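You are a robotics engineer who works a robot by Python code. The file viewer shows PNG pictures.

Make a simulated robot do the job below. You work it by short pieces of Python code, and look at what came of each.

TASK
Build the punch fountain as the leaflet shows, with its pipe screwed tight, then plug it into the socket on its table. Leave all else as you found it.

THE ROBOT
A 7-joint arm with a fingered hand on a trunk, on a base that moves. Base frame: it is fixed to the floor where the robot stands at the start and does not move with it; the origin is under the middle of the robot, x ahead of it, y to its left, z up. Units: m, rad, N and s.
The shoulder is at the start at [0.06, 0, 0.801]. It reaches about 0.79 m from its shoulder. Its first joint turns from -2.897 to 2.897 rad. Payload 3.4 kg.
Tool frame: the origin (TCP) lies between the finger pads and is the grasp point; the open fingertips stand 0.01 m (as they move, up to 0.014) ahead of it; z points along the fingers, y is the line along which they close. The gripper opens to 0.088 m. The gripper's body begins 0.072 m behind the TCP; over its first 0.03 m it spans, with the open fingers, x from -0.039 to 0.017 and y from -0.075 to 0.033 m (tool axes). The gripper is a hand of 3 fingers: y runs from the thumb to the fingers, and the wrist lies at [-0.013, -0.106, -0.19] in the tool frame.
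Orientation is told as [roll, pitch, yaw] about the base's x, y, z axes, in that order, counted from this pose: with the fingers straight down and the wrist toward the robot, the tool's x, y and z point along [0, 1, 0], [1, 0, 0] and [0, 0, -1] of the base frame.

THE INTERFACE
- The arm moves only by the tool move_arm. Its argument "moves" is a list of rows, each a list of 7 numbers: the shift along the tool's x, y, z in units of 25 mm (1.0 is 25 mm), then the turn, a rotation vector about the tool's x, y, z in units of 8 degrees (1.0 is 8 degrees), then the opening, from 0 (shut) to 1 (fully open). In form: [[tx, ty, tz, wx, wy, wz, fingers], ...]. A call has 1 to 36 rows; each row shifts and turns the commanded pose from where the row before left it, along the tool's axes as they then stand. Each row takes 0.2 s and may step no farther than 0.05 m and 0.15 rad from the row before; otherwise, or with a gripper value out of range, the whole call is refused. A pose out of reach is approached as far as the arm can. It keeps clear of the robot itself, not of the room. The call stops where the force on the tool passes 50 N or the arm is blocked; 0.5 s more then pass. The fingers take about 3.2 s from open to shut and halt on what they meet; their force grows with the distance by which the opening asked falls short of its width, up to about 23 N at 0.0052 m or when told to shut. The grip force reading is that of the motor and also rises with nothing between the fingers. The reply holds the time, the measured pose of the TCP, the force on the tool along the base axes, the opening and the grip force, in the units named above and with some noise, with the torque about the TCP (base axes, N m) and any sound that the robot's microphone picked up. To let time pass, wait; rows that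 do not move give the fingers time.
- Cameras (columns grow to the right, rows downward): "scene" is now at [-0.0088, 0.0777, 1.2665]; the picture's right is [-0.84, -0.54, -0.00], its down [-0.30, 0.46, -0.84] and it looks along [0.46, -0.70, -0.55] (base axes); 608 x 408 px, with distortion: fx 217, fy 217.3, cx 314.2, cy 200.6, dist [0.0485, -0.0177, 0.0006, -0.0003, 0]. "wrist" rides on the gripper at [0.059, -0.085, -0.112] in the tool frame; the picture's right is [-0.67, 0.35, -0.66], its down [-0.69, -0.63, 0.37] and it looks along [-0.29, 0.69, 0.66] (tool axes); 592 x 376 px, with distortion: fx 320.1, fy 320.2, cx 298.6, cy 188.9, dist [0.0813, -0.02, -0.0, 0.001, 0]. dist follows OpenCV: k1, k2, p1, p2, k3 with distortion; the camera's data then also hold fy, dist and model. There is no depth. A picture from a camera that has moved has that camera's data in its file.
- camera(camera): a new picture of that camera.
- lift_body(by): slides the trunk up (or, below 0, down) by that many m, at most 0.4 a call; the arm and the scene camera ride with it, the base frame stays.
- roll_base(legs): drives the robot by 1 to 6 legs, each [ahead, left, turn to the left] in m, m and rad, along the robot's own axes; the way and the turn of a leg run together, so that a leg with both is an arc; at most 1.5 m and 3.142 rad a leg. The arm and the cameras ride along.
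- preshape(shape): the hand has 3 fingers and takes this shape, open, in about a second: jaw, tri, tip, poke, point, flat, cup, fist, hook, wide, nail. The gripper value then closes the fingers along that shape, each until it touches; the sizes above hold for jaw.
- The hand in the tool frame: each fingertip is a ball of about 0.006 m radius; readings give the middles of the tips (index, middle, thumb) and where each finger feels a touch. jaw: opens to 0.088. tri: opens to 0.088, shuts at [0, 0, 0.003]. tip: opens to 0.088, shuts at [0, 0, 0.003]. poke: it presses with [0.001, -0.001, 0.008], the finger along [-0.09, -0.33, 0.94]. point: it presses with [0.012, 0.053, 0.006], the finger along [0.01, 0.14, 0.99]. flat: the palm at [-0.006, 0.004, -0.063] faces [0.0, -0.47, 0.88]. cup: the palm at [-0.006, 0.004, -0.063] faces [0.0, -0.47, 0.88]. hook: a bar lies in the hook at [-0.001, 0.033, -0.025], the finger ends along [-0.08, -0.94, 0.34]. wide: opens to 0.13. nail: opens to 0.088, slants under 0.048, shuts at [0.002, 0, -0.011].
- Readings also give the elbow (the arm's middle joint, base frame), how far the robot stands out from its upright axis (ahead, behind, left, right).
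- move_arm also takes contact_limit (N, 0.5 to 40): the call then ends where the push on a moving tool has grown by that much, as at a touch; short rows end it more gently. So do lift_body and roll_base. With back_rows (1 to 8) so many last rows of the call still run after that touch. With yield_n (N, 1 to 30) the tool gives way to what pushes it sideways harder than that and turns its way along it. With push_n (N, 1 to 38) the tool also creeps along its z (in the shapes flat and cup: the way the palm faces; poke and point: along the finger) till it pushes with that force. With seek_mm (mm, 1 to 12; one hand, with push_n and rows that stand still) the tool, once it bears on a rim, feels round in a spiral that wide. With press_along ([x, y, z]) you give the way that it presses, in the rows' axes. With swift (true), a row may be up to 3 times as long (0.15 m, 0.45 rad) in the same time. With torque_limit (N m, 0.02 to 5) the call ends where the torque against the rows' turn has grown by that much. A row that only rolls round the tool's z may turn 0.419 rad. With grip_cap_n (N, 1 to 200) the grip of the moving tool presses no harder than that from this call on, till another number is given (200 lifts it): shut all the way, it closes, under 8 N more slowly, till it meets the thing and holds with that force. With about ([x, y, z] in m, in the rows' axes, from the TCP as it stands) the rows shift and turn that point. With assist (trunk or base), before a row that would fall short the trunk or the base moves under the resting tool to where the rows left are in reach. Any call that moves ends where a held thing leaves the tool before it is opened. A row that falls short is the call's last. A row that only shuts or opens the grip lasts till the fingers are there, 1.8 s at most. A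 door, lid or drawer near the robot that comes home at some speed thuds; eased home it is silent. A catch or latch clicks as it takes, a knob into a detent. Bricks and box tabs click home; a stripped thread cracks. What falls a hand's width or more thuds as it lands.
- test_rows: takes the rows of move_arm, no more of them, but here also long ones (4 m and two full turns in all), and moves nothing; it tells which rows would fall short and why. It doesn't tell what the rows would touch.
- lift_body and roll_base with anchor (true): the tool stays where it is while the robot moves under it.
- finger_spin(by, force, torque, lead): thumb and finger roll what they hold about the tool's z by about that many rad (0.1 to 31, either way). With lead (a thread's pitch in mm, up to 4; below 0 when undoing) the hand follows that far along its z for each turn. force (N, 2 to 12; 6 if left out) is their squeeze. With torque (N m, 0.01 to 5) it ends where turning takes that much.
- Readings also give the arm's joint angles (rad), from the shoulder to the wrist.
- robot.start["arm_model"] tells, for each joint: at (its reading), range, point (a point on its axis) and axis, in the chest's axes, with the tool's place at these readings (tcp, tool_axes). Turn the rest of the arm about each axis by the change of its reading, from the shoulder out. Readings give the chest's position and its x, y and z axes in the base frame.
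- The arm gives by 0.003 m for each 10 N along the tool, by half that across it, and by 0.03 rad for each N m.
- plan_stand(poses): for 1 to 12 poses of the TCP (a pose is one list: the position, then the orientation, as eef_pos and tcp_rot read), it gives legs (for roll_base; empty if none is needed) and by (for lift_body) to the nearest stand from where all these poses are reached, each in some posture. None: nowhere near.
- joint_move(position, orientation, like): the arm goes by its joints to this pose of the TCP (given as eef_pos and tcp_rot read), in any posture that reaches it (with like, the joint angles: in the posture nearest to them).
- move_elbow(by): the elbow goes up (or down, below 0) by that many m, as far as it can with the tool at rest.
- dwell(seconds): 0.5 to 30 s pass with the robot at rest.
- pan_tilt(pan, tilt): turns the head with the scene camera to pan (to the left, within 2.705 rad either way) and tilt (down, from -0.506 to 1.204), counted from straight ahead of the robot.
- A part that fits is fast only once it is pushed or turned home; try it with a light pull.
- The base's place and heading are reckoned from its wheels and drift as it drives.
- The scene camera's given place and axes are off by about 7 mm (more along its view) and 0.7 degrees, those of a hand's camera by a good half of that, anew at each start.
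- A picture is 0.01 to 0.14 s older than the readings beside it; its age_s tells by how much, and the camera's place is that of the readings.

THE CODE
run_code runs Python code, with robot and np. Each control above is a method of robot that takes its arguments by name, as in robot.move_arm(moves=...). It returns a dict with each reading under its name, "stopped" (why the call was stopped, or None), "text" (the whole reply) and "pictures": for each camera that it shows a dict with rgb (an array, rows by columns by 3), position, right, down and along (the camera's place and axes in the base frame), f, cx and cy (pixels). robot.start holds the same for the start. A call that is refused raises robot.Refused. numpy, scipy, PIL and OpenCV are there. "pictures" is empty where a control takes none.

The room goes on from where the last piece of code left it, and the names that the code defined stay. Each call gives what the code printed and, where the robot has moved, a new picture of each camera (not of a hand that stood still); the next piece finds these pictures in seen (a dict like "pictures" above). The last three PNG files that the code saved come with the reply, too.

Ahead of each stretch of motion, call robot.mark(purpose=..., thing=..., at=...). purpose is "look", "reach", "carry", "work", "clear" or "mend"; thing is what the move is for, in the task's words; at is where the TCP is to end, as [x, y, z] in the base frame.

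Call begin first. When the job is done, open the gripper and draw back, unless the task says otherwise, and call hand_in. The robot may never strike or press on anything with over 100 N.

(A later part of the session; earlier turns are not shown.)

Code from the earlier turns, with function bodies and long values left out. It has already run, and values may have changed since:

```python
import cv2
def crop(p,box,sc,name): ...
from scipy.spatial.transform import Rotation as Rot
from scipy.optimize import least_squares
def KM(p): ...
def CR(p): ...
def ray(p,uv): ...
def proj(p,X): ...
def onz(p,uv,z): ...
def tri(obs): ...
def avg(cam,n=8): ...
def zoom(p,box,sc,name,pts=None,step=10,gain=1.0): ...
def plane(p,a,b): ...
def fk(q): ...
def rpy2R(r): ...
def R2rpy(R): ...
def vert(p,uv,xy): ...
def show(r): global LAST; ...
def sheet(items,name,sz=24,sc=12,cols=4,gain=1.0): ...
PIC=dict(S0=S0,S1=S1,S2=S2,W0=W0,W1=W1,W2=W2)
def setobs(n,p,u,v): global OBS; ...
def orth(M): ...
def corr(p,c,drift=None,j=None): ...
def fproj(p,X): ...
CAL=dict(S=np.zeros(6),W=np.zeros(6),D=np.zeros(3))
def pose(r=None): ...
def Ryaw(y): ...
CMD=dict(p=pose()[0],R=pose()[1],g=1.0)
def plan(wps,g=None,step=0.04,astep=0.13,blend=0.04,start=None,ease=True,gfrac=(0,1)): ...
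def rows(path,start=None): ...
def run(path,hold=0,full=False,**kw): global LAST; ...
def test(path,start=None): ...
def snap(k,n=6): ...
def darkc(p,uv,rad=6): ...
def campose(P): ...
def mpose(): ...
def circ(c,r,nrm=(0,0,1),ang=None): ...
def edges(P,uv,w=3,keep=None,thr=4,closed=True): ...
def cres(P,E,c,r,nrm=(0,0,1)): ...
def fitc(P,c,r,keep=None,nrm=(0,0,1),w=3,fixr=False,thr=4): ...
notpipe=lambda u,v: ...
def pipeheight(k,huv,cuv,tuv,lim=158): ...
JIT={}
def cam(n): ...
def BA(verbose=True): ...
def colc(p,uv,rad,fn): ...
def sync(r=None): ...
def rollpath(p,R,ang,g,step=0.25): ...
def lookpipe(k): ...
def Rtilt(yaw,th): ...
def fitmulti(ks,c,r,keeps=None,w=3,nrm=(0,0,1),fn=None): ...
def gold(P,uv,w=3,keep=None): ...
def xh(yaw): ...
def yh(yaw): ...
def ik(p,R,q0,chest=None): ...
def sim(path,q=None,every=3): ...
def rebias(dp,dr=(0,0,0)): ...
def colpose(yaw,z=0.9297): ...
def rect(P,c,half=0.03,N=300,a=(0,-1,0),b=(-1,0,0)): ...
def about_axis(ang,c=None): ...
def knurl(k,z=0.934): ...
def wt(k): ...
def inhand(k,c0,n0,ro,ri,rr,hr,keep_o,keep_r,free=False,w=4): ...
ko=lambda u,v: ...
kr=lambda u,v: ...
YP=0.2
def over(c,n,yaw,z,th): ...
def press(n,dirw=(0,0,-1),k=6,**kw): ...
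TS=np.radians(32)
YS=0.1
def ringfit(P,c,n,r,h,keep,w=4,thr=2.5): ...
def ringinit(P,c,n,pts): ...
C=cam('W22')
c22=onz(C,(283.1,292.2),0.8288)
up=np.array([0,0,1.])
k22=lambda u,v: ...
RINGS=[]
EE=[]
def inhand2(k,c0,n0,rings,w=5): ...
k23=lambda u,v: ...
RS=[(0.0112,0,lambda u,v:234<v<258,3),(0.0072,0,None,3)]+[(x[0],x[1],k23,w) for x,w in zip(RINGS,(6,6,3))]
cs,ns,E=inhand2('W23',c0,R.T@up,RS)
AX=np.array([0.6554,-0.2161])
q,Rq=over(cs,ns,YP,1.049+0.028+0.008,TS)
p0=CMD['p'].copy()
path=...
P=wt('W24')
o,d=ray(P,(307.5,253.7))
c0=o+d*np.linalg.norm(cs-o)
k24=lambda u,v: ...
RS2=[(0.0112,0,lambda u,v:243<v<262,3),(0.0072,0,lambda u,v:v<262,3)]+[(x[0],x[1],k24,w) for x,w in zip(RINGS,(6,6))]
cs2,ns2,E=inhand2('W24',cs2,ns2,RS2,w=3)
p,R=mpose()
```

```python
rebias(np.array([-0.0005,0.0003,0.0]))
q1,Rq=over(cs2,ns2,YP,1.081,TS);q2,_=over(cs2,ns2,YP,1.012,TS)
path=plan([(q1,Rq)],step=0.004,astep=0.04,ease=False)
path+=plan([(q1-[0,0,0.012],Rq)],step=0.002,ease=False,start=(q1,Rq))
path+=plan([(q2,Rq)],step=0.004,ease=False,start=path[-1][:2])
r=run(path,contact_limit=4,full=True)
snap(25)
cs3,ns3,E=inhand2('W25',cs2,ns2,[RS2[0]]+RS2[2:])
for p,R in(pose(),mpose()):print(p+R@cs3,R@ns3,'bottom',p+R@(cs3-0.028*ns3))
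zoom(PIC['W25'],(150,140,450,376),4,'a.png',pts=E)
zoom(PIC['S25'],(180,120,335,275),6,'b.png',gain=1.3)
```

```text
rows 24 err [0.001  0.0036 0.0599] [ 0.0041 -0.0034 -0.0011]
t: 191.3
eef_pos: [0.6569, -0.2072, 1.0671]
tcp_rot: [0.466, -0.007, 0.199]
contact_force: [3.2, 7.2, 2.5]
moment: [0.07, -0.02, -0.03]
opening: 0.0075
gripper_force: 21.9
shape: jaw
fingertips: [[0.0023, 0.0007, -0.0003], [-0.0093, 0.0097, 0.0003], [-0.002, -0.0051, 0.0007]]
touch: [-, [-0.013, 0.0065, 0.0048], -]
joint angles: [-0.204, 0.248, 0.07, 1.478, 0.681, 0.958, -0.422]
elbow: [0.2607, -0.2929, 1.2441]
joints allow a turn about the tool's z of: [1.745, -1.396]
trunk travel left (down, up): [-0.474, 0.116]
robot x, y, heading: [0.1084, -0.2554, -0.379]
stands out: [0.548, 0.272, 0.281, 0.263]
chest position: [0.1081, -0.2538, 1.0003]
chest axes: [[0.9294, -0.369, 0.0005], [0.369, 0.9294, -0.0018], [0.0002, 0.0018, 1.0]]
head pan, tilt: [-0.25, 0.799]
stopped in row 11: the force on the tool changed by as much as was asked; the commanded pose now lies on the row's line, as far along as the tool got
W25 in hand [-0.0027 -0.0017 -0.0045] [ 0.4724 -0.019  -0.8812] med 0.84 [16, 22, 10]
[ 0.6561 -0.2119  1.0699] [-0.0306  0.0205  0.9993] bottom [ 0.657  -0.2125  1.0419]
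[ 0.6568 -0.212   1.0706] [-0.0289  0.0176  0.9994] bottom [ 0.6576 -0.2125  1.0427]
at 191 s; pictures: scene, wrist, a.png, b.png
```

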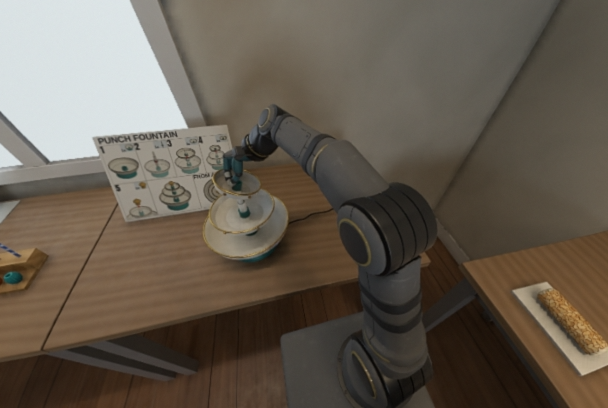

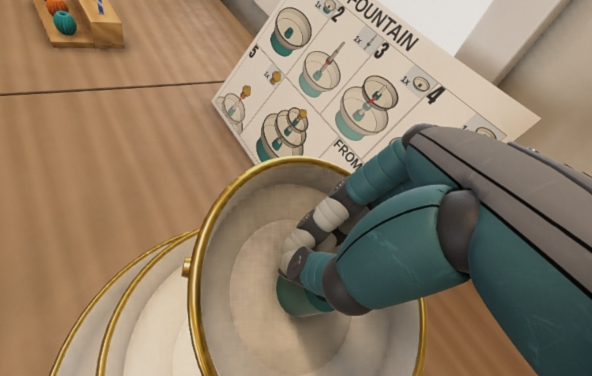

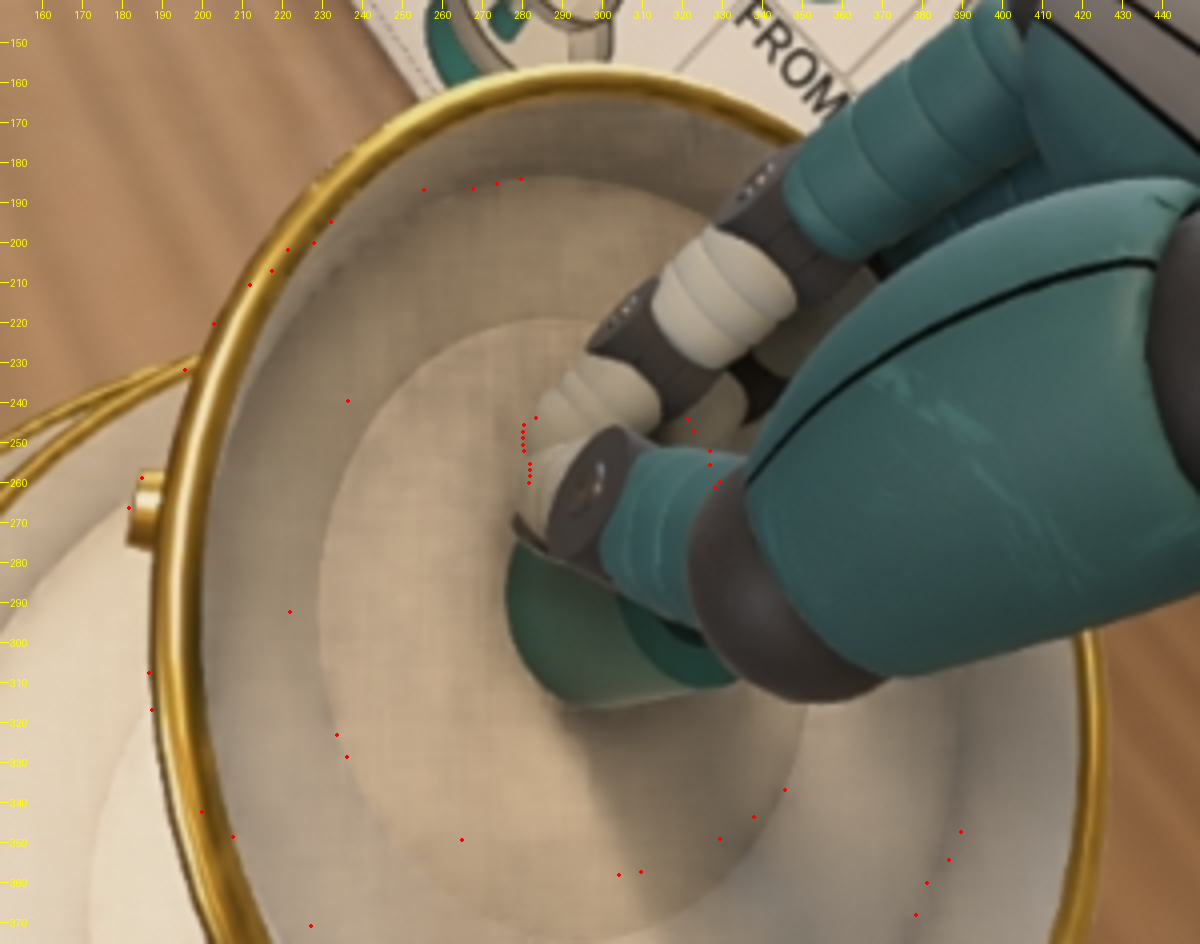

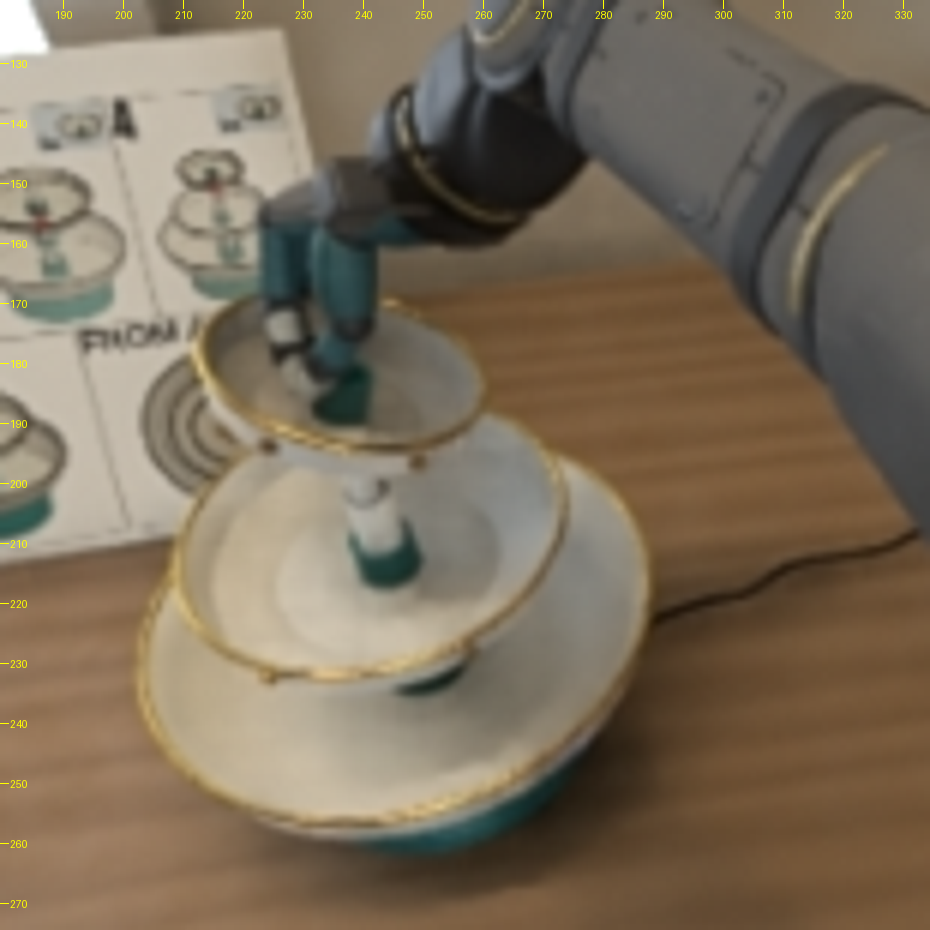

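```python
P=wt('W25')
man=[((0.0353,-0.0218),[(229,288),(287,218.7),(247,237),(297,374),(350.3,318),(240,340),(338,353)]),((0.0512,-0.0114),[(290,183.3),(325,192),(389.5,318),(380,367),(245,205)]),((0.0585,0.0025),[(193.5,295),(297,159.5),(345,174),(230,190),(422,320),(416,365),(205,367)])]
def un(x): 
    n=np.array([x[3],x[4],-1.]);return x[:3],n/np.linalg.norm(n)
so=least_squares(lambda x:np.concatenate([cres(P,np.array(E,float),un(x)[0]+h*un(x)[1],rr,un(x)[1]) for (rr,h),E in man]),[-0.015,-0.005,0,0,0],x_scale=[1e-3]*3+[.03]*2)
c3,n3=un(so.x);print(c3,n3,np.abs(so.fun).max())
p,R=mpose();print('top',p+R@c3,'n',R@n3,np.degrees(np.arccos((R@n3)[2])),'bottom',p+R@(c3-0.028*n3))
zoom(PIC['W25'],(150,140,450,376),4,'a.png',pts=fproj(P,np.vstack([circ(c3+h*n3,rr,n3) for rr,h in [(0.0353,-0.0218),(0.0585,0.0025),(0.0112,0),(0.012,-0.0218)]])))
SC=corr(PIC['S25'],CAL['S'],None,JIT['S2'])
zoom(PIC['S25'],(200,150,270,220),12,'b.png',gain=1.3,pts=fproj(SC,np.vstack([circ(p+R@(c3+0.0025*n3),0.059,R@n3),np.r_[AX,1.048],np.r_[AX,0.992]])))
print(CMD)
```

```text
[-0.0161 -0.008  -0.0084] [ 0.0719 -0.1301 -0.9889] 4.74115908913862
top [ 0.6533 -0.2267  1.068 ] n [-0.0581 -0.4021  0.9137] 23.97299836422389 bottom [ 0.6549 -0.2154  1.0424]
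{'p': array([ 0.6572, -0.2072,  1.0675]), 'R': array([[-0.1783,  0.9805, -0.0829],
       [ 0.8747,  0.1965,  0.4431],
       [ 0.4507,  0.0065, -0.8926]]), 'g': np.float64(0.0)}
at 191 s; pictures: a.png, b.png
```

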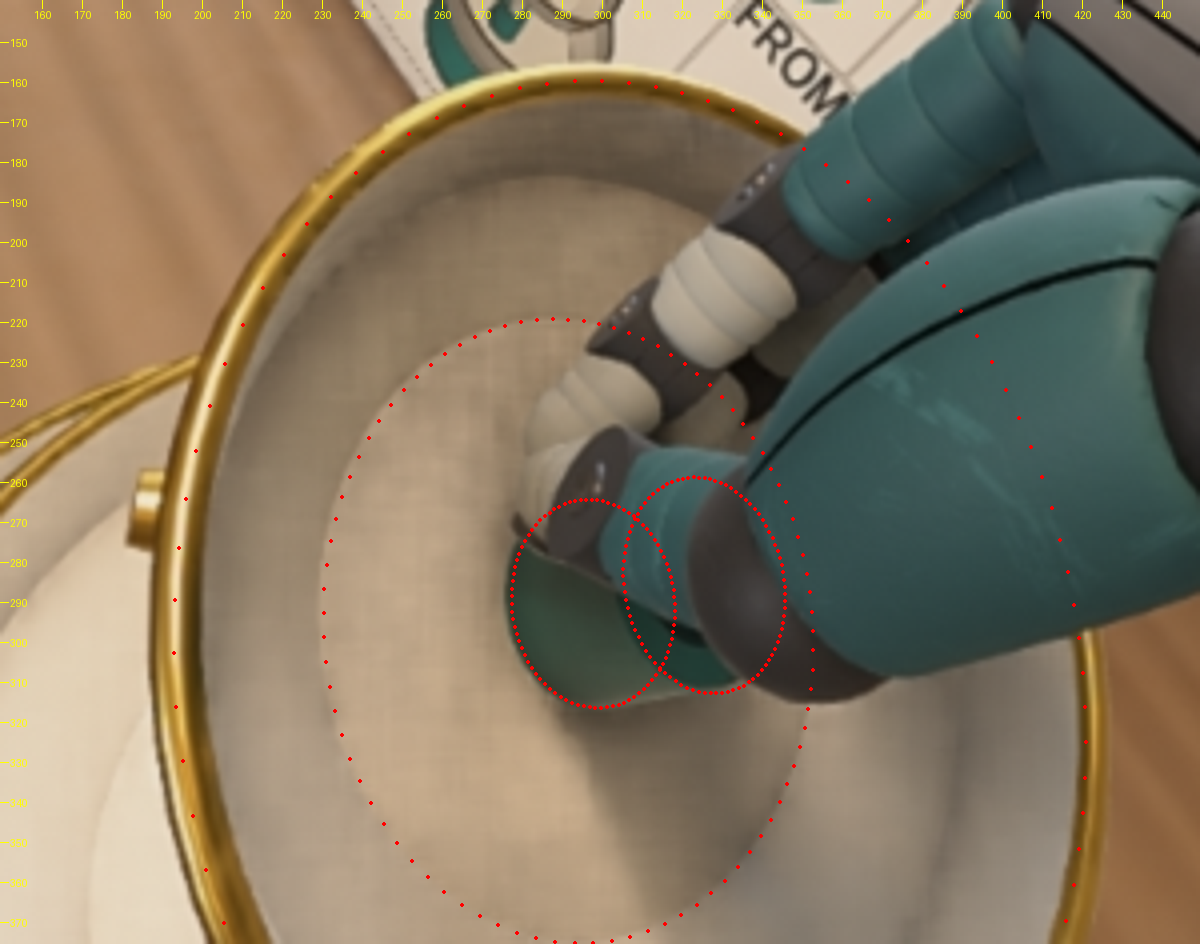

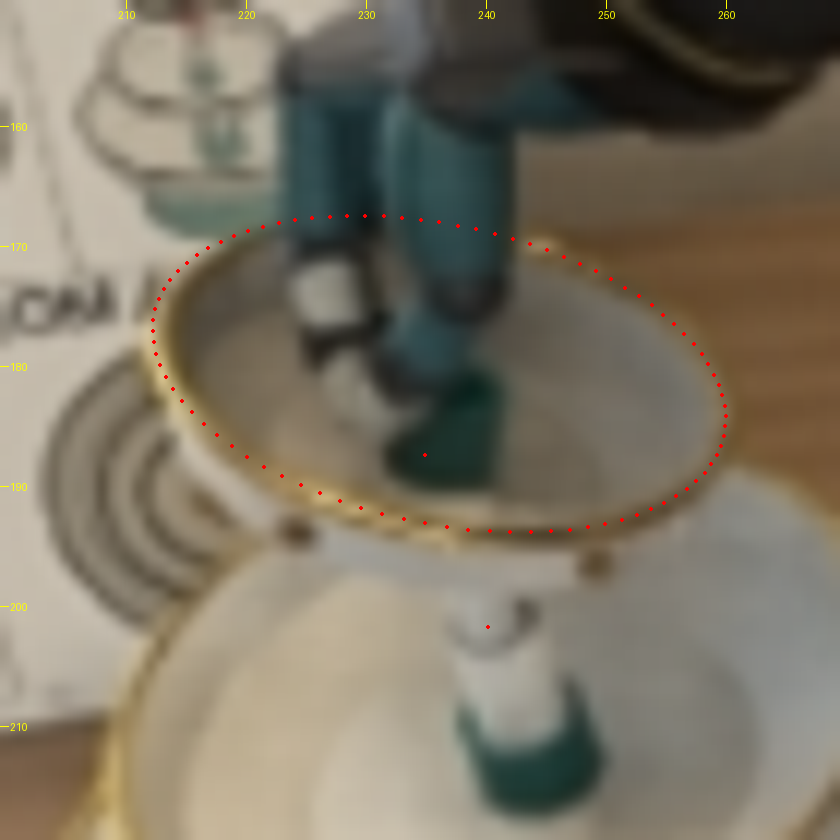

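```python
robot.mark(purpose='mend',thing='small bowl',at=CMD['p'].tolist())
r=run([(CMD['p'],CMD['R'],0.42)],hold=1,full=True)
snap(26)
zoom(PIC['W26'],(150,140,450,376),4,'a.png')
zoom(PIC['S26'],(200,150,280,230),11,'b.png',gain=1.3)
```

```text
rows 2 err [-0.0008 -0.0006 -0.0002] [-0.0015 -0.0008 -0.0008]
t: 193.2
eef_pos: [0.6564, -0.2078, 1.0673]
tcp_rot: [0.466, -0.007, 0.197]
contact_force: [0.4, 0.2, -0.8]
mean force: [0.72, 2.33, 1.34]
moment: [0.02, -0.01, 0.02]
opening: 0.0374
gripper_force: 0.1
shape: jaw
fingertips: [[0.0049, 0.0242, 0.003], [-0.0083, 0.0239, 0.0037], [-0.0002, -0.026, 0.0025]]
joint angles: [-0.204, 0.248, 0.07, 1.477, 0.679, 0.956, -0.422]
elbow: [0.2607, -0.2929, 1.2441]
joints allow a turn about the tool's z of: [1.571, -1.396]
trunk travel left (down, up): [-0.473, 0.117]
robot x, y, heading: [0.1083, -0.2555, -0.379]
stands out: [0.552, 0.272, 0.281, 0.264]
chest position: [0.1085, -0.2542, 1.0006]
chest axes: [[0.9293, -0.3692, 0.0002], [0.3692, 0.9293, -0.0007], [0.0, 0.0008, 1.0]]
head pan, tilt: [-0.25, 0.799]
at 193 s; pictures: scene, wrist, a.png, b.png
```

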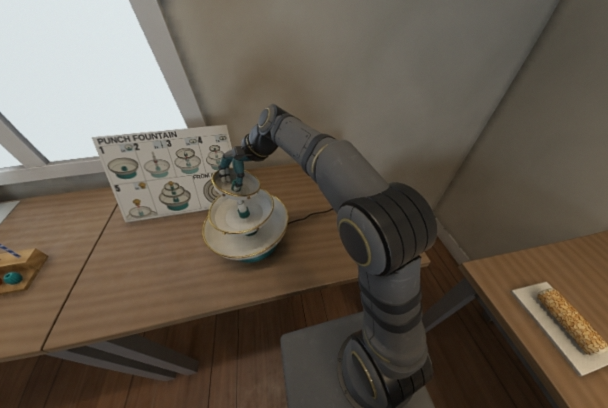

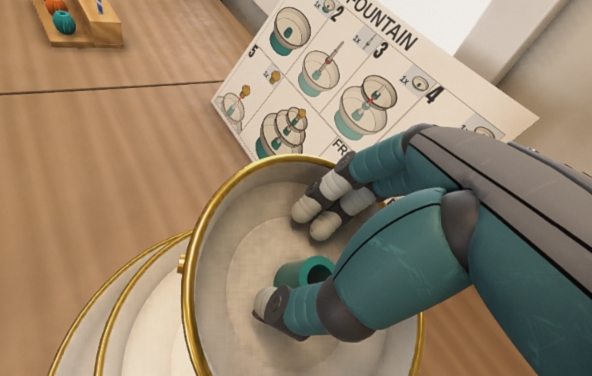

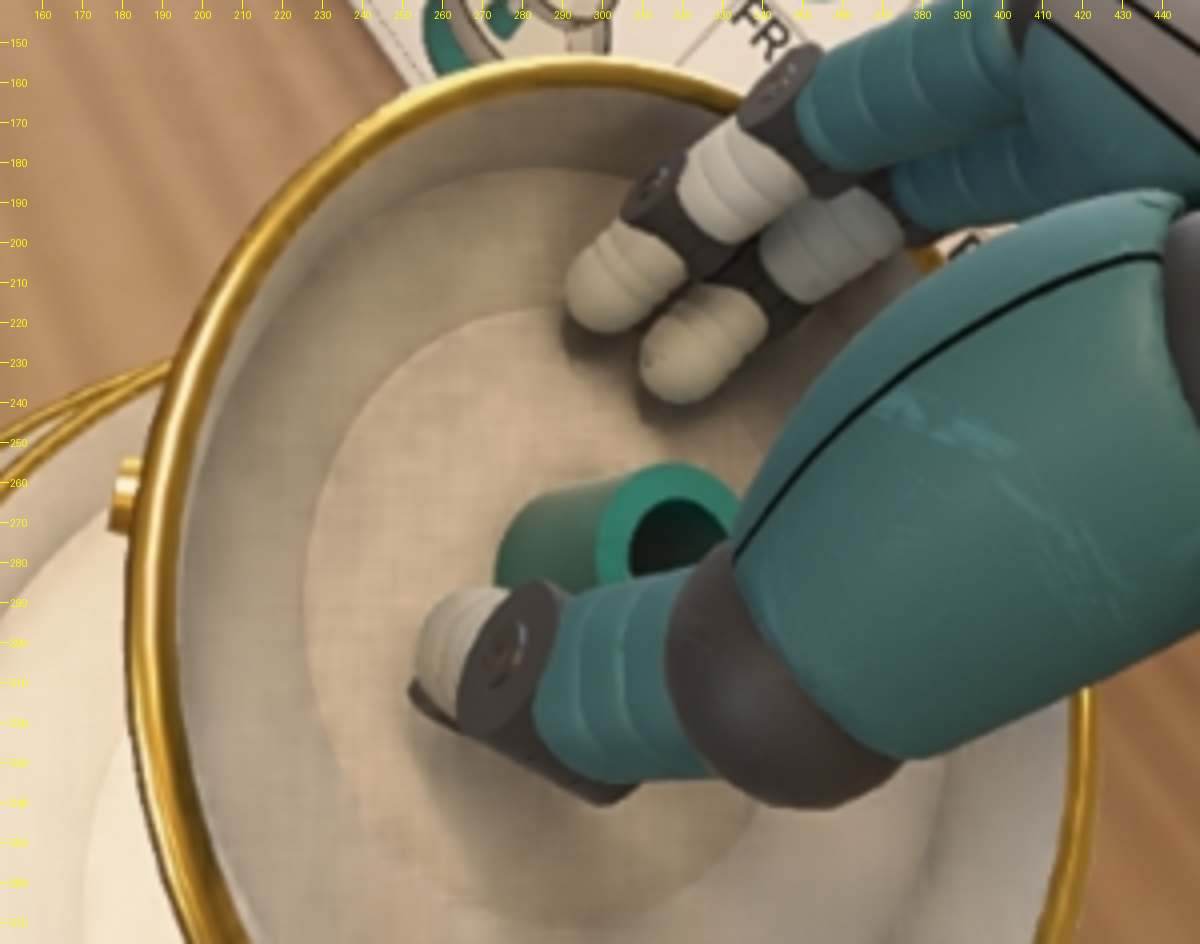

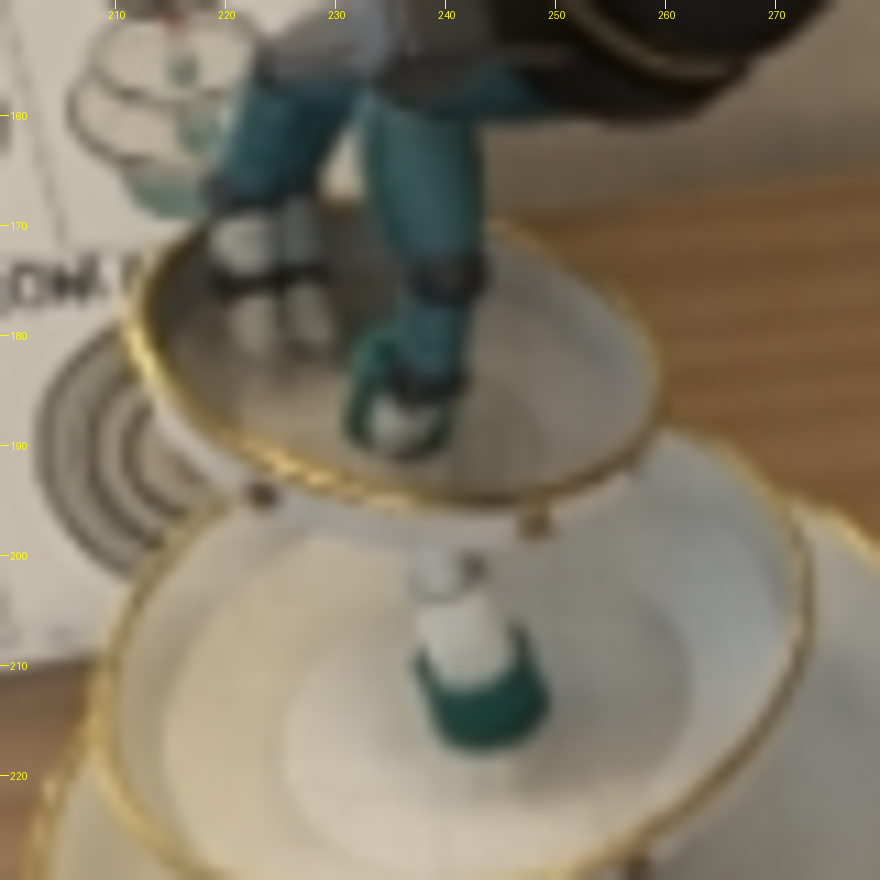

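```python
P=wt('W26');o,d=ray(P,(319.5,278.5));c0=o+d*np.linalg.norm(c3-o)
k26=lambda u,v:(u<250 and v>200) or (u<300 and v<195) or (u<285 and v<235) or v>348
RS3=[(0.0112,0,lambda u,v:v<280 and u<330,3),(0.0072,0,lambda u,v:v<279 and u<329,3),(0.012,-0.0218,lambda u,v:v<283 and u<288,3),(0.0512,-0.0114,lambda u,v:(250<u<300 and v<205) or (u>360 and v>335),5),(0.0353,-0.0218,k26,5)]
c4,n4,E=inhand2('W26',c0,n3+[0.02,0.05,0],RS3)
c4,n4,E=inhand2('W26',c4,n4,RS3,w=3)
for p,R in(pose(),mpose()):print('top',p+R@c4,'n',R@n4,np.degrees(np.arccos((R@n4)[2])),'bottom',p+R@(c4-0.028*n4))
zoom(PIC['W26'],(150,140,450,376),4,'a.png',pts=np.vstack([E,fproj(P,circ(c4+0.0025*n4,0.0585,n4))]))
```

```text
W26 in hand [-0.0135 -0.0075 -0.0069] [ 0.1071 -0.1406 -0.9842] med 0.20 [30, 33, 17, 14, 49]
W26 in hand [-0.0135 -0.0075 -0.0069] [ 0.1072 -0.1408 -0.9842] med 0.20 [30, 33, 17, 14, 49]
top [ 0.652  -0.2242  1.0674] n [-0.0766 -0.3686  0.9264] 22.11530598138437 bottom [ 0.6541 -0.2138  1.0414]
top [ 0.651  -0.2241  1.0667] n [-0.076  -0.3703  0.9258] 22.209548430407665 bottom [ 0.6531 -0.2137  1.0408]
at 193 s; pictures: a.png
```

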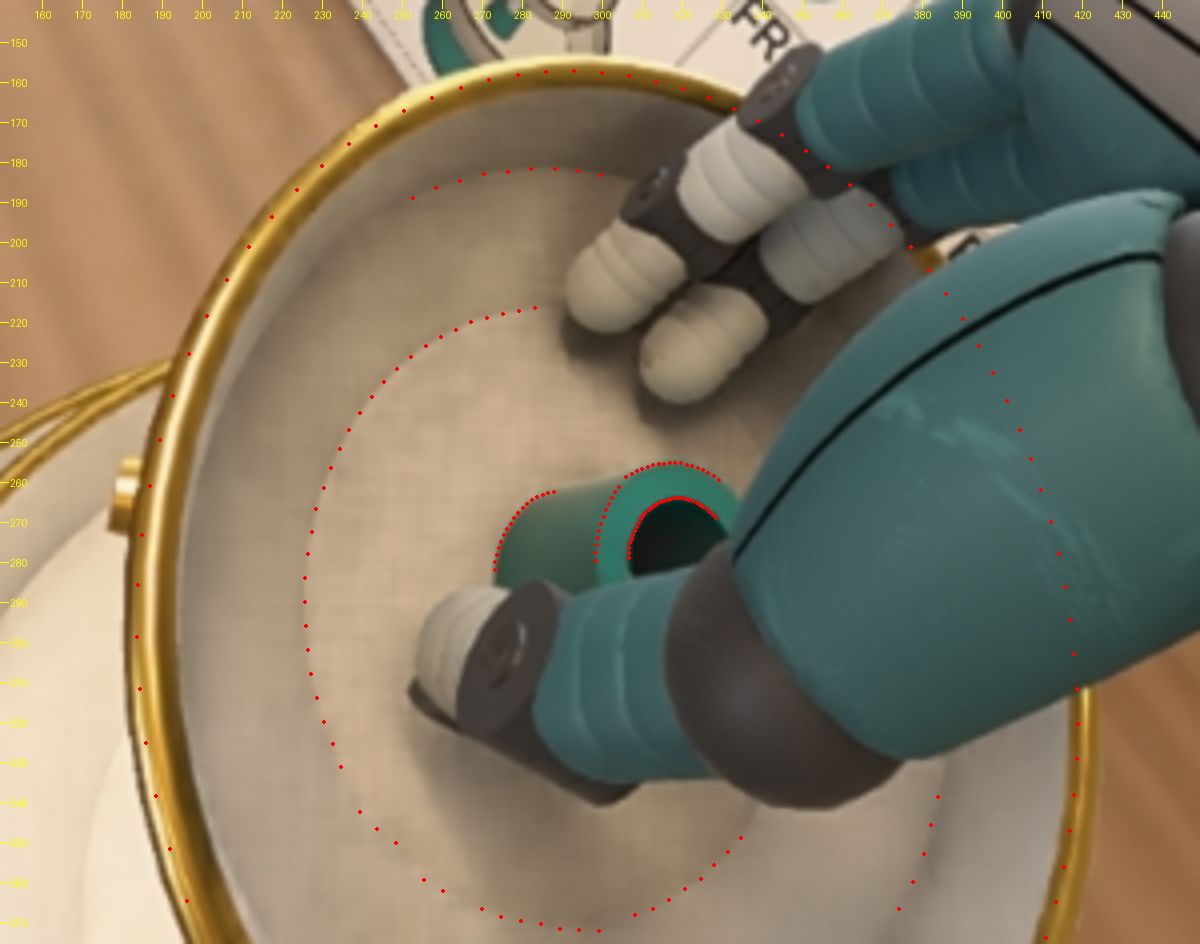

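```python
sync()
nd=np.array([0.107,0,-0.9943]);cd=np.array([0.0001,-0.0006,-0.007])
v=np.cross(nd,n4);dR=Rot.from_rotvec(v/np.linalg.norm(v)*np.arcsin(np.linalg.norm(v))).as_matrix()
Rg=CMD['R']@dR;pg=CMD['p']+CMD['R']@c4-Rg@cd
r=run(plan([(pg,Rg)],g=0.42,step=0.008,astep=0.07))
snap(27)
k27=lambda u,v:(u<240 and v>200) or (u<285 and v<215) or v>348
RS4=[(0.0112,0,lambda u,v:235<v<275,4),(0.0072,0,lambda u,v:v<275,4),(0.012,-0.0218,lambda u,v:v<280 and u<270,3),(0.0512,-0.0114,lambda u,v:(220<u<290 and v<190) or (u>330 and v>338),5),(0.0353,-0.0218,k27,5)]
c5,n5,E=inhand2('W27',cd,nd,RS4);c5,n5,E=inhand2('W27',c5,n5,RS4,w=3)
zoom(PIC['W27'],(130,120,450,376),3.7,'a.png',pts=E);print(r['fingertips'],r.get('touch'))
```

```text
rows 4 err [ 0.0008 -0.0034 -0.0016] [-0.0082  0.006   0.0026]
{'stopped': None, 't': 194.5, 'eef_pos': [0.6533, -0.2243, 1.0593], 'tcp_rot': [0.462, -0.132, 0.151], 'contact_force': [0.5, 0.3, 0.7], 'moment': [0.01, -0.03, 0.01], 'opening': 0.0374, 'gripper_force': 0.1, 'joint angles': [-0.145, 0.152, 0.079, 1.669, 0.846, 0.808, -0.625]}
W27 in hand [ 0.0026 -0.0005 -0.0067] [ 0.1012 -0.0172 -0.9947] med 0.19 [58, 90, 35, 14, 39]
W27 in hand [ 0.0027 -0.0006 -0.0068] [ 0.1029 -0.0168 -0.9946] med 0.19 [58, 90, 34, 14, 38]
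[[0.0049, 0.0242, 0.003], [-0.0083, 0.0239, 0.0037], [0.0005, -0.0246, 0.0017]] None
at 195 s; pictures: scene, wrist, a.png
```

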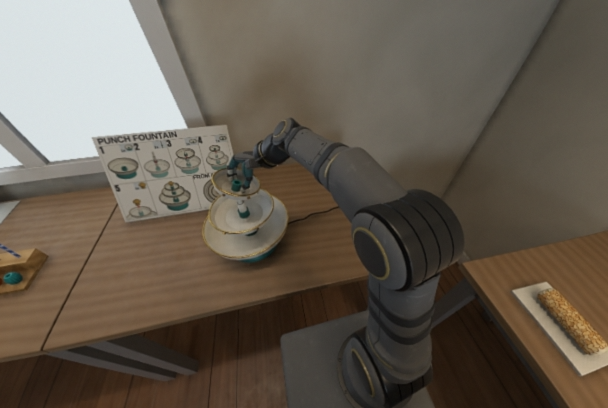

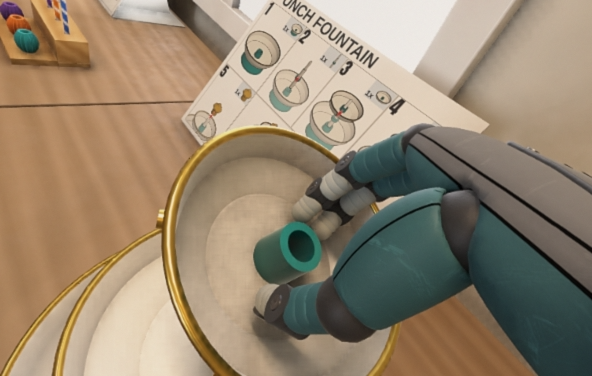

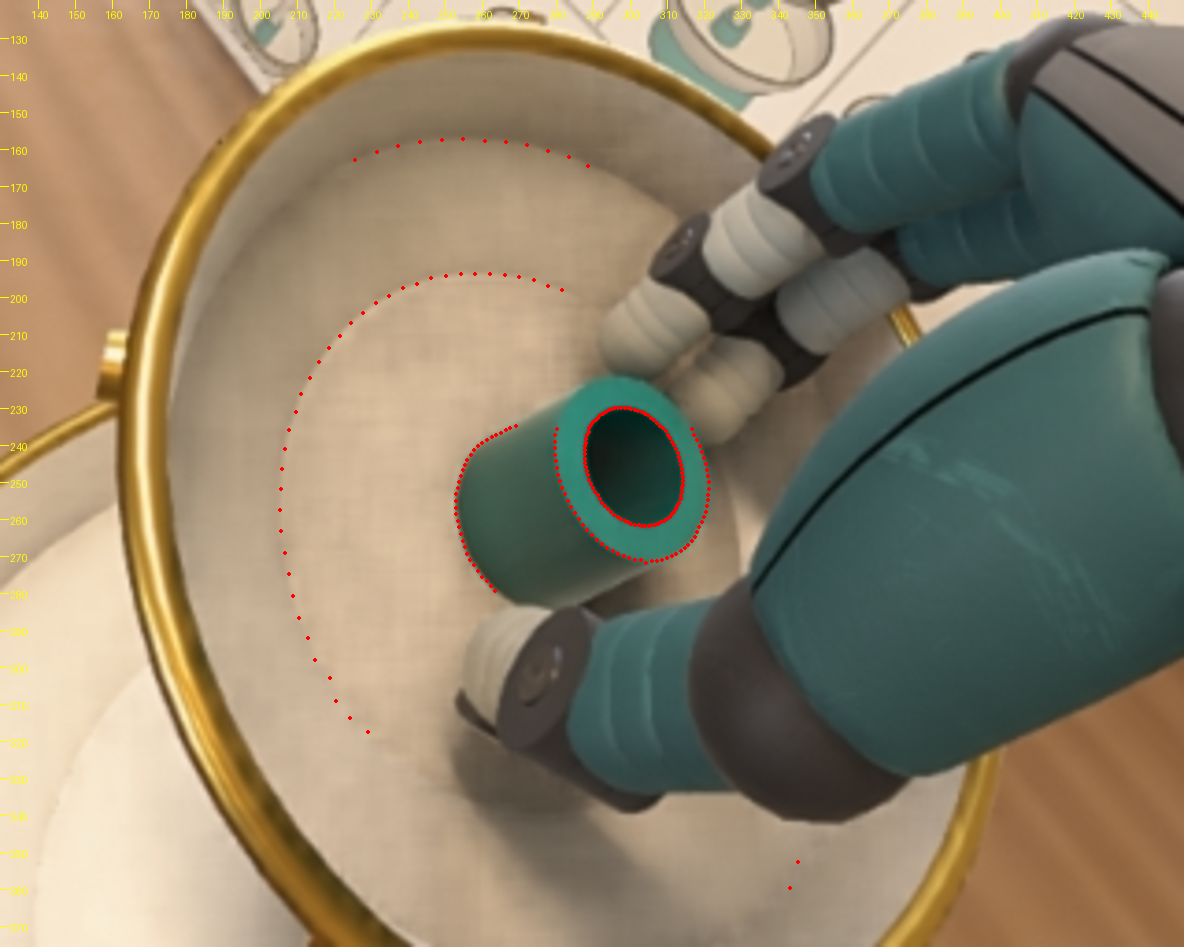

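```python
rebias(np.array([0.0003,-0.0025,-0.001]),[-0.004,0.003,0])
q=CMD['p']+CMD['R']@np.array([0.002,0,0])
r=run([(q,CMD['R'],0.35),(q,CMD['R'],0.0)],hold=1,grip_cap_n=9,full=True)
snap(28)
RS4=[(0.0112,0,lambda u,v:235<v<258,4),(0.0072,0,lambda u,v:v<262,4),(0.012,-0.0218,lambda u,v:243<v<265 and u<268,3),(0.0512,-0.0114,lambda u,v:(220<u<290 and v<190) or (u>330 and v>338),5),(0.0353,-0.0218,k27,5)]
c6,n6,E=inhand2('W28',c5-[0.002,0,0],n5,RS4);c6,n6,E=inhand2('W28',c6,n6,RS4,w=3)
for p,R in(pose(),mpose()):print('top',p+R@c6,'n',R@n6,np.degrees(np.arccos((R@n6)[2])),'bottom',p+R@(c6-0.028*n6))
zoom(PIC['W28'],(130,120,450,376),3.7,'a.png',pts=E)
```

```text
rows 3 err [-0.     -0.0009 -0.0012] [-0.0042  0.003   0.0026]
t: 196.2
eef_pos: [0.6524, -0.2225, 1.0596]
tcp_rot: [0.462, -0.132, 0.151]
contact_force: [0.4, -0.2, -0.2]
mean force: [0.34, -0.3, -0.23]
moment: [-0.03, 0.02, -0.03]
opening: 0.02
gripper_force: 9.4
shape: jaw
fingertips: [[0.0048, 0.0163, 0.0031], [-0.01, 0.0143, 0.0034], [-0.0003, -0.0151, 0.0016]]
touch: [[0.0045, 0.0119, 0.0033], [-0.0074, 0.011, 0.0043], [0.0007, -0.0112, 0.002]]
joint angles: [-0.148, 0.152, 0.08, 1.667, 0.843, 0.806, -0.62]
elbow: [0.2371, -0.2951, 1.2536]
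joints allow a turn about the tool's z of: [1.92, -1.745]
trunk travel left (down, up): [-0.473, 0.117]
robot x, y, heading: [0.1083, -0.2555, -0.379]
stands out: [0.546, 0.272, 0.281, 0.264]
chest position: [0.1085, -0.2542, 1.0006]
chest axes: [[0.9293, -0.3692, 0.0002], [0.3692, 0.9293, -0.0007], [0.0, 0.0008, 1.0]]
head pan, tilt: [-0.25, 0.799]
W28 in hand [ 0.0024 -0.0011 -0.0066] [ 0.1503 -0.0347 -0.988 ] med 0.20 [28, 80, 14, 18, 38]
W28 in hand [ 0.0024 -0.0011 -0.0066] [ 0.1503 -0.0347 -0.988 ] med 0.19 [28, 80, 14, 18, 38]
top [ 0.6506 -0.2236  1.0664] n [-0.1118 -0.3264  0.9386] 20.18249016752044 bottom [ 0.6537 -0.2144  1.0401]
top [ 0.6502 -0.2243  1.0673] n [-0.1096 -0.3268  0.9387] 20.161164691534342 bottom [ 0.6533 -0.2152  1.041 ]
at 196 s; pictures: scene, wrist, a.png
```

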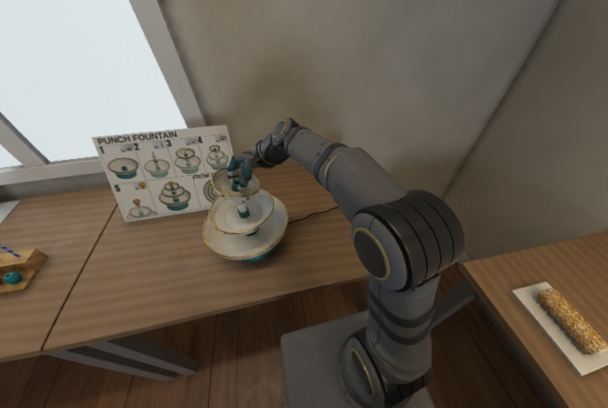

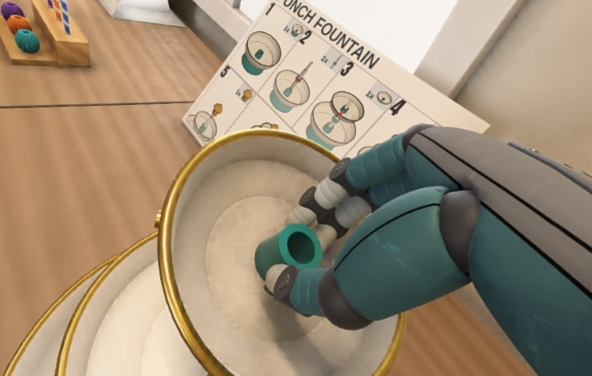

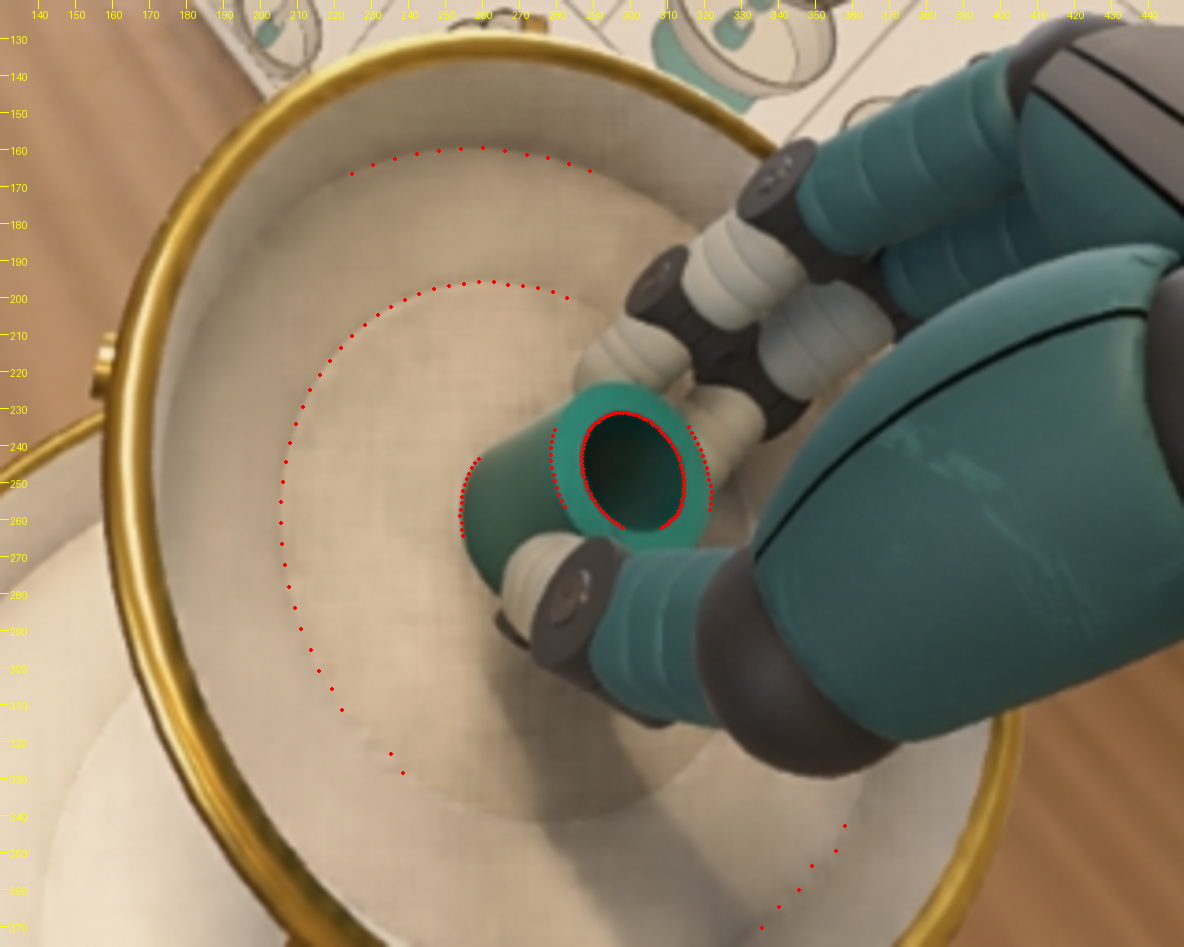

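```python
def shift(a,b,box):
    A=cv2.cvtColor(np.float32(PIC[a]['rgb']),cv2.COLOR_RGB2GRAY)[box[1]:box[3],box[0]:box[2]];B=cv2.cvtColor(np.float32(PIC[b]['rgb']),cv2.COLOR_RGB2GRAY)[box[1]:box[3],box[0]:box[2]]
    cc,M=cv2.findTransformECC(A,B,np.eye(2,3,dtype=np.float32),cv2.MOTION_TRANSLATION,(3,200,1e-7),None,1);return round(cc,3),M[:,2]
for a,b in(('S2','S24'),('S24','S25'),('S24','S28')):
    print(a,b,'basin',shift(a,b,(198,236,292,268)),'bowl',shift(a,b,(232,205,254,221)),'leaflet',shift(a,b,(110,140,190,215)),'crown..',shift(a,b,(0,240,60,300)))
for k in('W24','W26','W28'):
    C=cam(k)
    for z,rr in((0.9725,0.0895),(0.9094,0.1284)):
        x=AX.copy()
        for it in range(3):
            E=gold(C,fproj(C,circ(np.r_[x,z],rr,ang=np.linspace(0,2*np.pi,300,endpoint=False))),5,lambda u,v:u<150 and v>262)
            x=least_squares(lambda x:np.r_[cres(C,E,np.r_[x,z],rr),(x-AX)*100],x,loss='soft_l1',x_scale=1e-3).x
        print(k,z,x,len(E))
```

```text
Traceback (most recent call last):
  File "code58", line 6, in <module>
    print(a,b,'basin',shift(a,b,(198,236,292,268)),'bowl',shift(a,b,(232,205,254,221)),'leaflet',shift(a,b,(110,140,190,215)),'crown..',shift(a,b,(0,240,60,300)))
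                                                          ~~~~~^^^^^^^^^^^^^^^^^^^^^^^
  File "code58", line 4, in shift
    cc,M=cv2.findTransformECC(A,B,np.eye(2,3,dtype=np.float32),cv2.MOTION_TRANSLATION,(3,200,1e-7),None,1);return round(cc,3),M[:,2]
         ~~~~~~~~~~~~~~~~~~~~^^^^^^^^^^^^^^^^^^^^^^^^^^^^^^^^^^^^^^^^^^^^^^^^^^^^^^^^^^^^^^^^^^^^^^^^^^^^^
cv2.error: OpenCV(4.12.0) /io/opencv/modules/video/src/ecc.cpp:589: error: (-7:Iterations do not converge) The algorithm stopped before its convergence. The correlation is going to be minimized. Images may be uncorrelated or non-overlapped in function 'findTransformECC'
at 196 s; pictures: none, as the robot has not moved
```

```python
for a,b in(('S22','S24'),('S24','S25'),('S24','S28')):
    print(a,b,'basin',shift(a,b,(198,236,292,268)),'bowl',shift(a,b,(232,205,254,221)),'leaflet',shift(a,b,(110,140,190,215)),'edge',shift(a,b,(0,240,60,300)))
for k in('W24','W26','W28'):
    C=cam(k)
    for z,rr in((0.9725,0.0895),(0.9094,0.1284)):
        x=AX.copy()
        for it in range(3):
            E=gold(C,fproj(C,circ(np.r_[x,z],rr,ang=np.linspace(0,2*np.pi,300,endpoint=False))),5,lambda u,v:u<150 and v>262)
            if len(E)<3:break
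            x=least_squares(lambda x:np.r_[cres(C,E,np.r_[x,z],rr),(x-AX)*100],x,loss='soft_l1',x_scale=1e-3).x
        print(k,z,x,len(E))
```

```text
S22 S24 basin (0.996, array([0.0037, 0.1174], dtype=float32)) bowl (0.819, array([0.5181, 0.0494], dtype=float32)) leaflet (0.997, array([ 0.0642, -0.0951], dtype=float32)) edge (0.997, array([-0.0271, -0.0988], dtype=float32))
S24 S25 basin (0.991, array([ 0.3162, -0.2172], dtype=float32)) bowl (0.953, array([ 0.551 , -0.2606], dtype=float32)) leaflet (0.965, array([ 0.3518, -0.2062], dtype=float32)) edge (0.967, array([ 0.2539, -0.3444], dtype=float32))
S24 S28 basin (0.998, array([-0.0253,  0.0025], dtype=float32)) bowl (0.994, array([0.0333, 0.0467], dtype=float32)) leaflet (1.0, array([-0.0067,  0.0058], dtype=float32)) edge (1.0, array([0.0039, 0.0046], dtype=float32))
W24 0.9725 [ 0.655  -0.2156] 29
W24 0.9094 [ 0.656  -0.2175] 32
W26 0.9725 [ 0.6546 -0.2146] 34
W26 0.9094 [ 0.6558 -0.2165] 31
W28 0.9725 [ 0.6552 -0.2157] 25
W28 0.9094 [ 0.6556 -0.2178] 32
at 196 s; pictures: none, as the robot has not moved
```

```python
rebias(np.array([-0.0002,-0.0008,-0.0005]),[-0.002,0.0015,0])
Rc=CMD['R'].copy();nw=Rc@n6;v=np.cross(nw,[0,0,1.]);rv=v/np.linalg.norm(v)*np.arcsin(np.linalg.norm(v))
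pv=c6-0.022*n6;P0=CMD['p']+Rc@pv;P1=np.array([0.655,-0.2162,P0[2]+0.0005]);print(P0)
path=[]
for t in np.linspace(0,1,9)[1:]:
    Rt=Rot.from_rotvec(rv*t).as_matrix()@Rc;path.append((P0+(P1-P0)*t-Rt@pv,Rt,0.0))
robot.mark(purpose='mend',thing='small bowl',at=(path[-1][0]-[0,0,0.048]).tolist())
r=run(path,contact_limit=4,full=True)
snap(29)
c7,n7,E=inhand2('W29',c6,n6,RS4);c7,n7,E=inhand2('W29',c7,n7,RS4,w=3)
for p,R in(pose(),mpose()):print('top',p+R@c7,'n',R@n7,np.degrees(np.arccos((R@n7)[2])),'bottom',p+R@(c7-0.028*n7))
zoom(PIC['W29'],(130,120,450,376),3.7,'a.png',pts=E)
```

```text
[ 0.6529 -0.2163  1.0464]
rows 8 err [ 0.0014 -0.0012  0.0009] [ 0.0003 -0.0017 -0.0018]
t: 198.5
eef_pos: [0.6574, -0.2186, 1.0629]
tcp_rot: [0.151, 0.033, 0.162]
contact_force: [-1.0, 0.9, -0.5]
moment: [0.0, 0.03, 0.05]
opening: 0.0189
gripper_force: 8.9
shape: jaw
fingertips: [[0.0054, 0.015, 0.0026], [-0.0104, 0.0138, 0.003], [-0.0003, -0.0151, 0.0016]]
touch: [[0.0045, 0.0115, 0.0021], [-0.0072, 0.0103, 0.0028], [0.001, -0.0106, 0.0027]]
joint angles: [-0.337, 0.213, 0.052, 1.452, 0.258, 0.897, -0.206]
elbow: [0.2516, -0.2807, 1.2483]
joints allow a turn about the tool's z of: [1.571, -1.396]
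trunk travel left (down, up): [-0.473, 0.117]
robot x, y, heading: [0.1083, -0.2555, -0.379]
stands out: [0.547, 0.272, 0.281, 0.264]
chest position: [0.1084, -0.254, 1.0006]
chest axes: [[0.9293, -0.3692, 0.0004], [0.3692, 0.9293, -0.0008], [0.0, 0.0009, 1.0]]
head pan, tilt: [-0.25, 0.799]
W29 in hand [ 0.0024 -0.0012 -0.0062] [ 0.0671 -0.0137 -0.9977] med 0.20 [27, 78, 14, 17, 39]
W29 in hand [ 0.0024 -0.0011 -0.0062] [ 0.0673 -0.0136 -0.9976] med 0.20 [27, 77, 14, 17, 39]
top [ 0.6562 -0.2173  1.0694] n [ 0.0325 -0.0793  0.9963] 4.916061197226265 bottom [ 0.6553 -0.2151  1.0415]
top [ 0.6556 -0.2169  1.0685] n [ 0.0334 -0.0797  0.9963] 4.957141183824498 bottom [ 0.6546 -0.2147  1.0406]
at 198 s; pictures: scene, wrist, a.png
```

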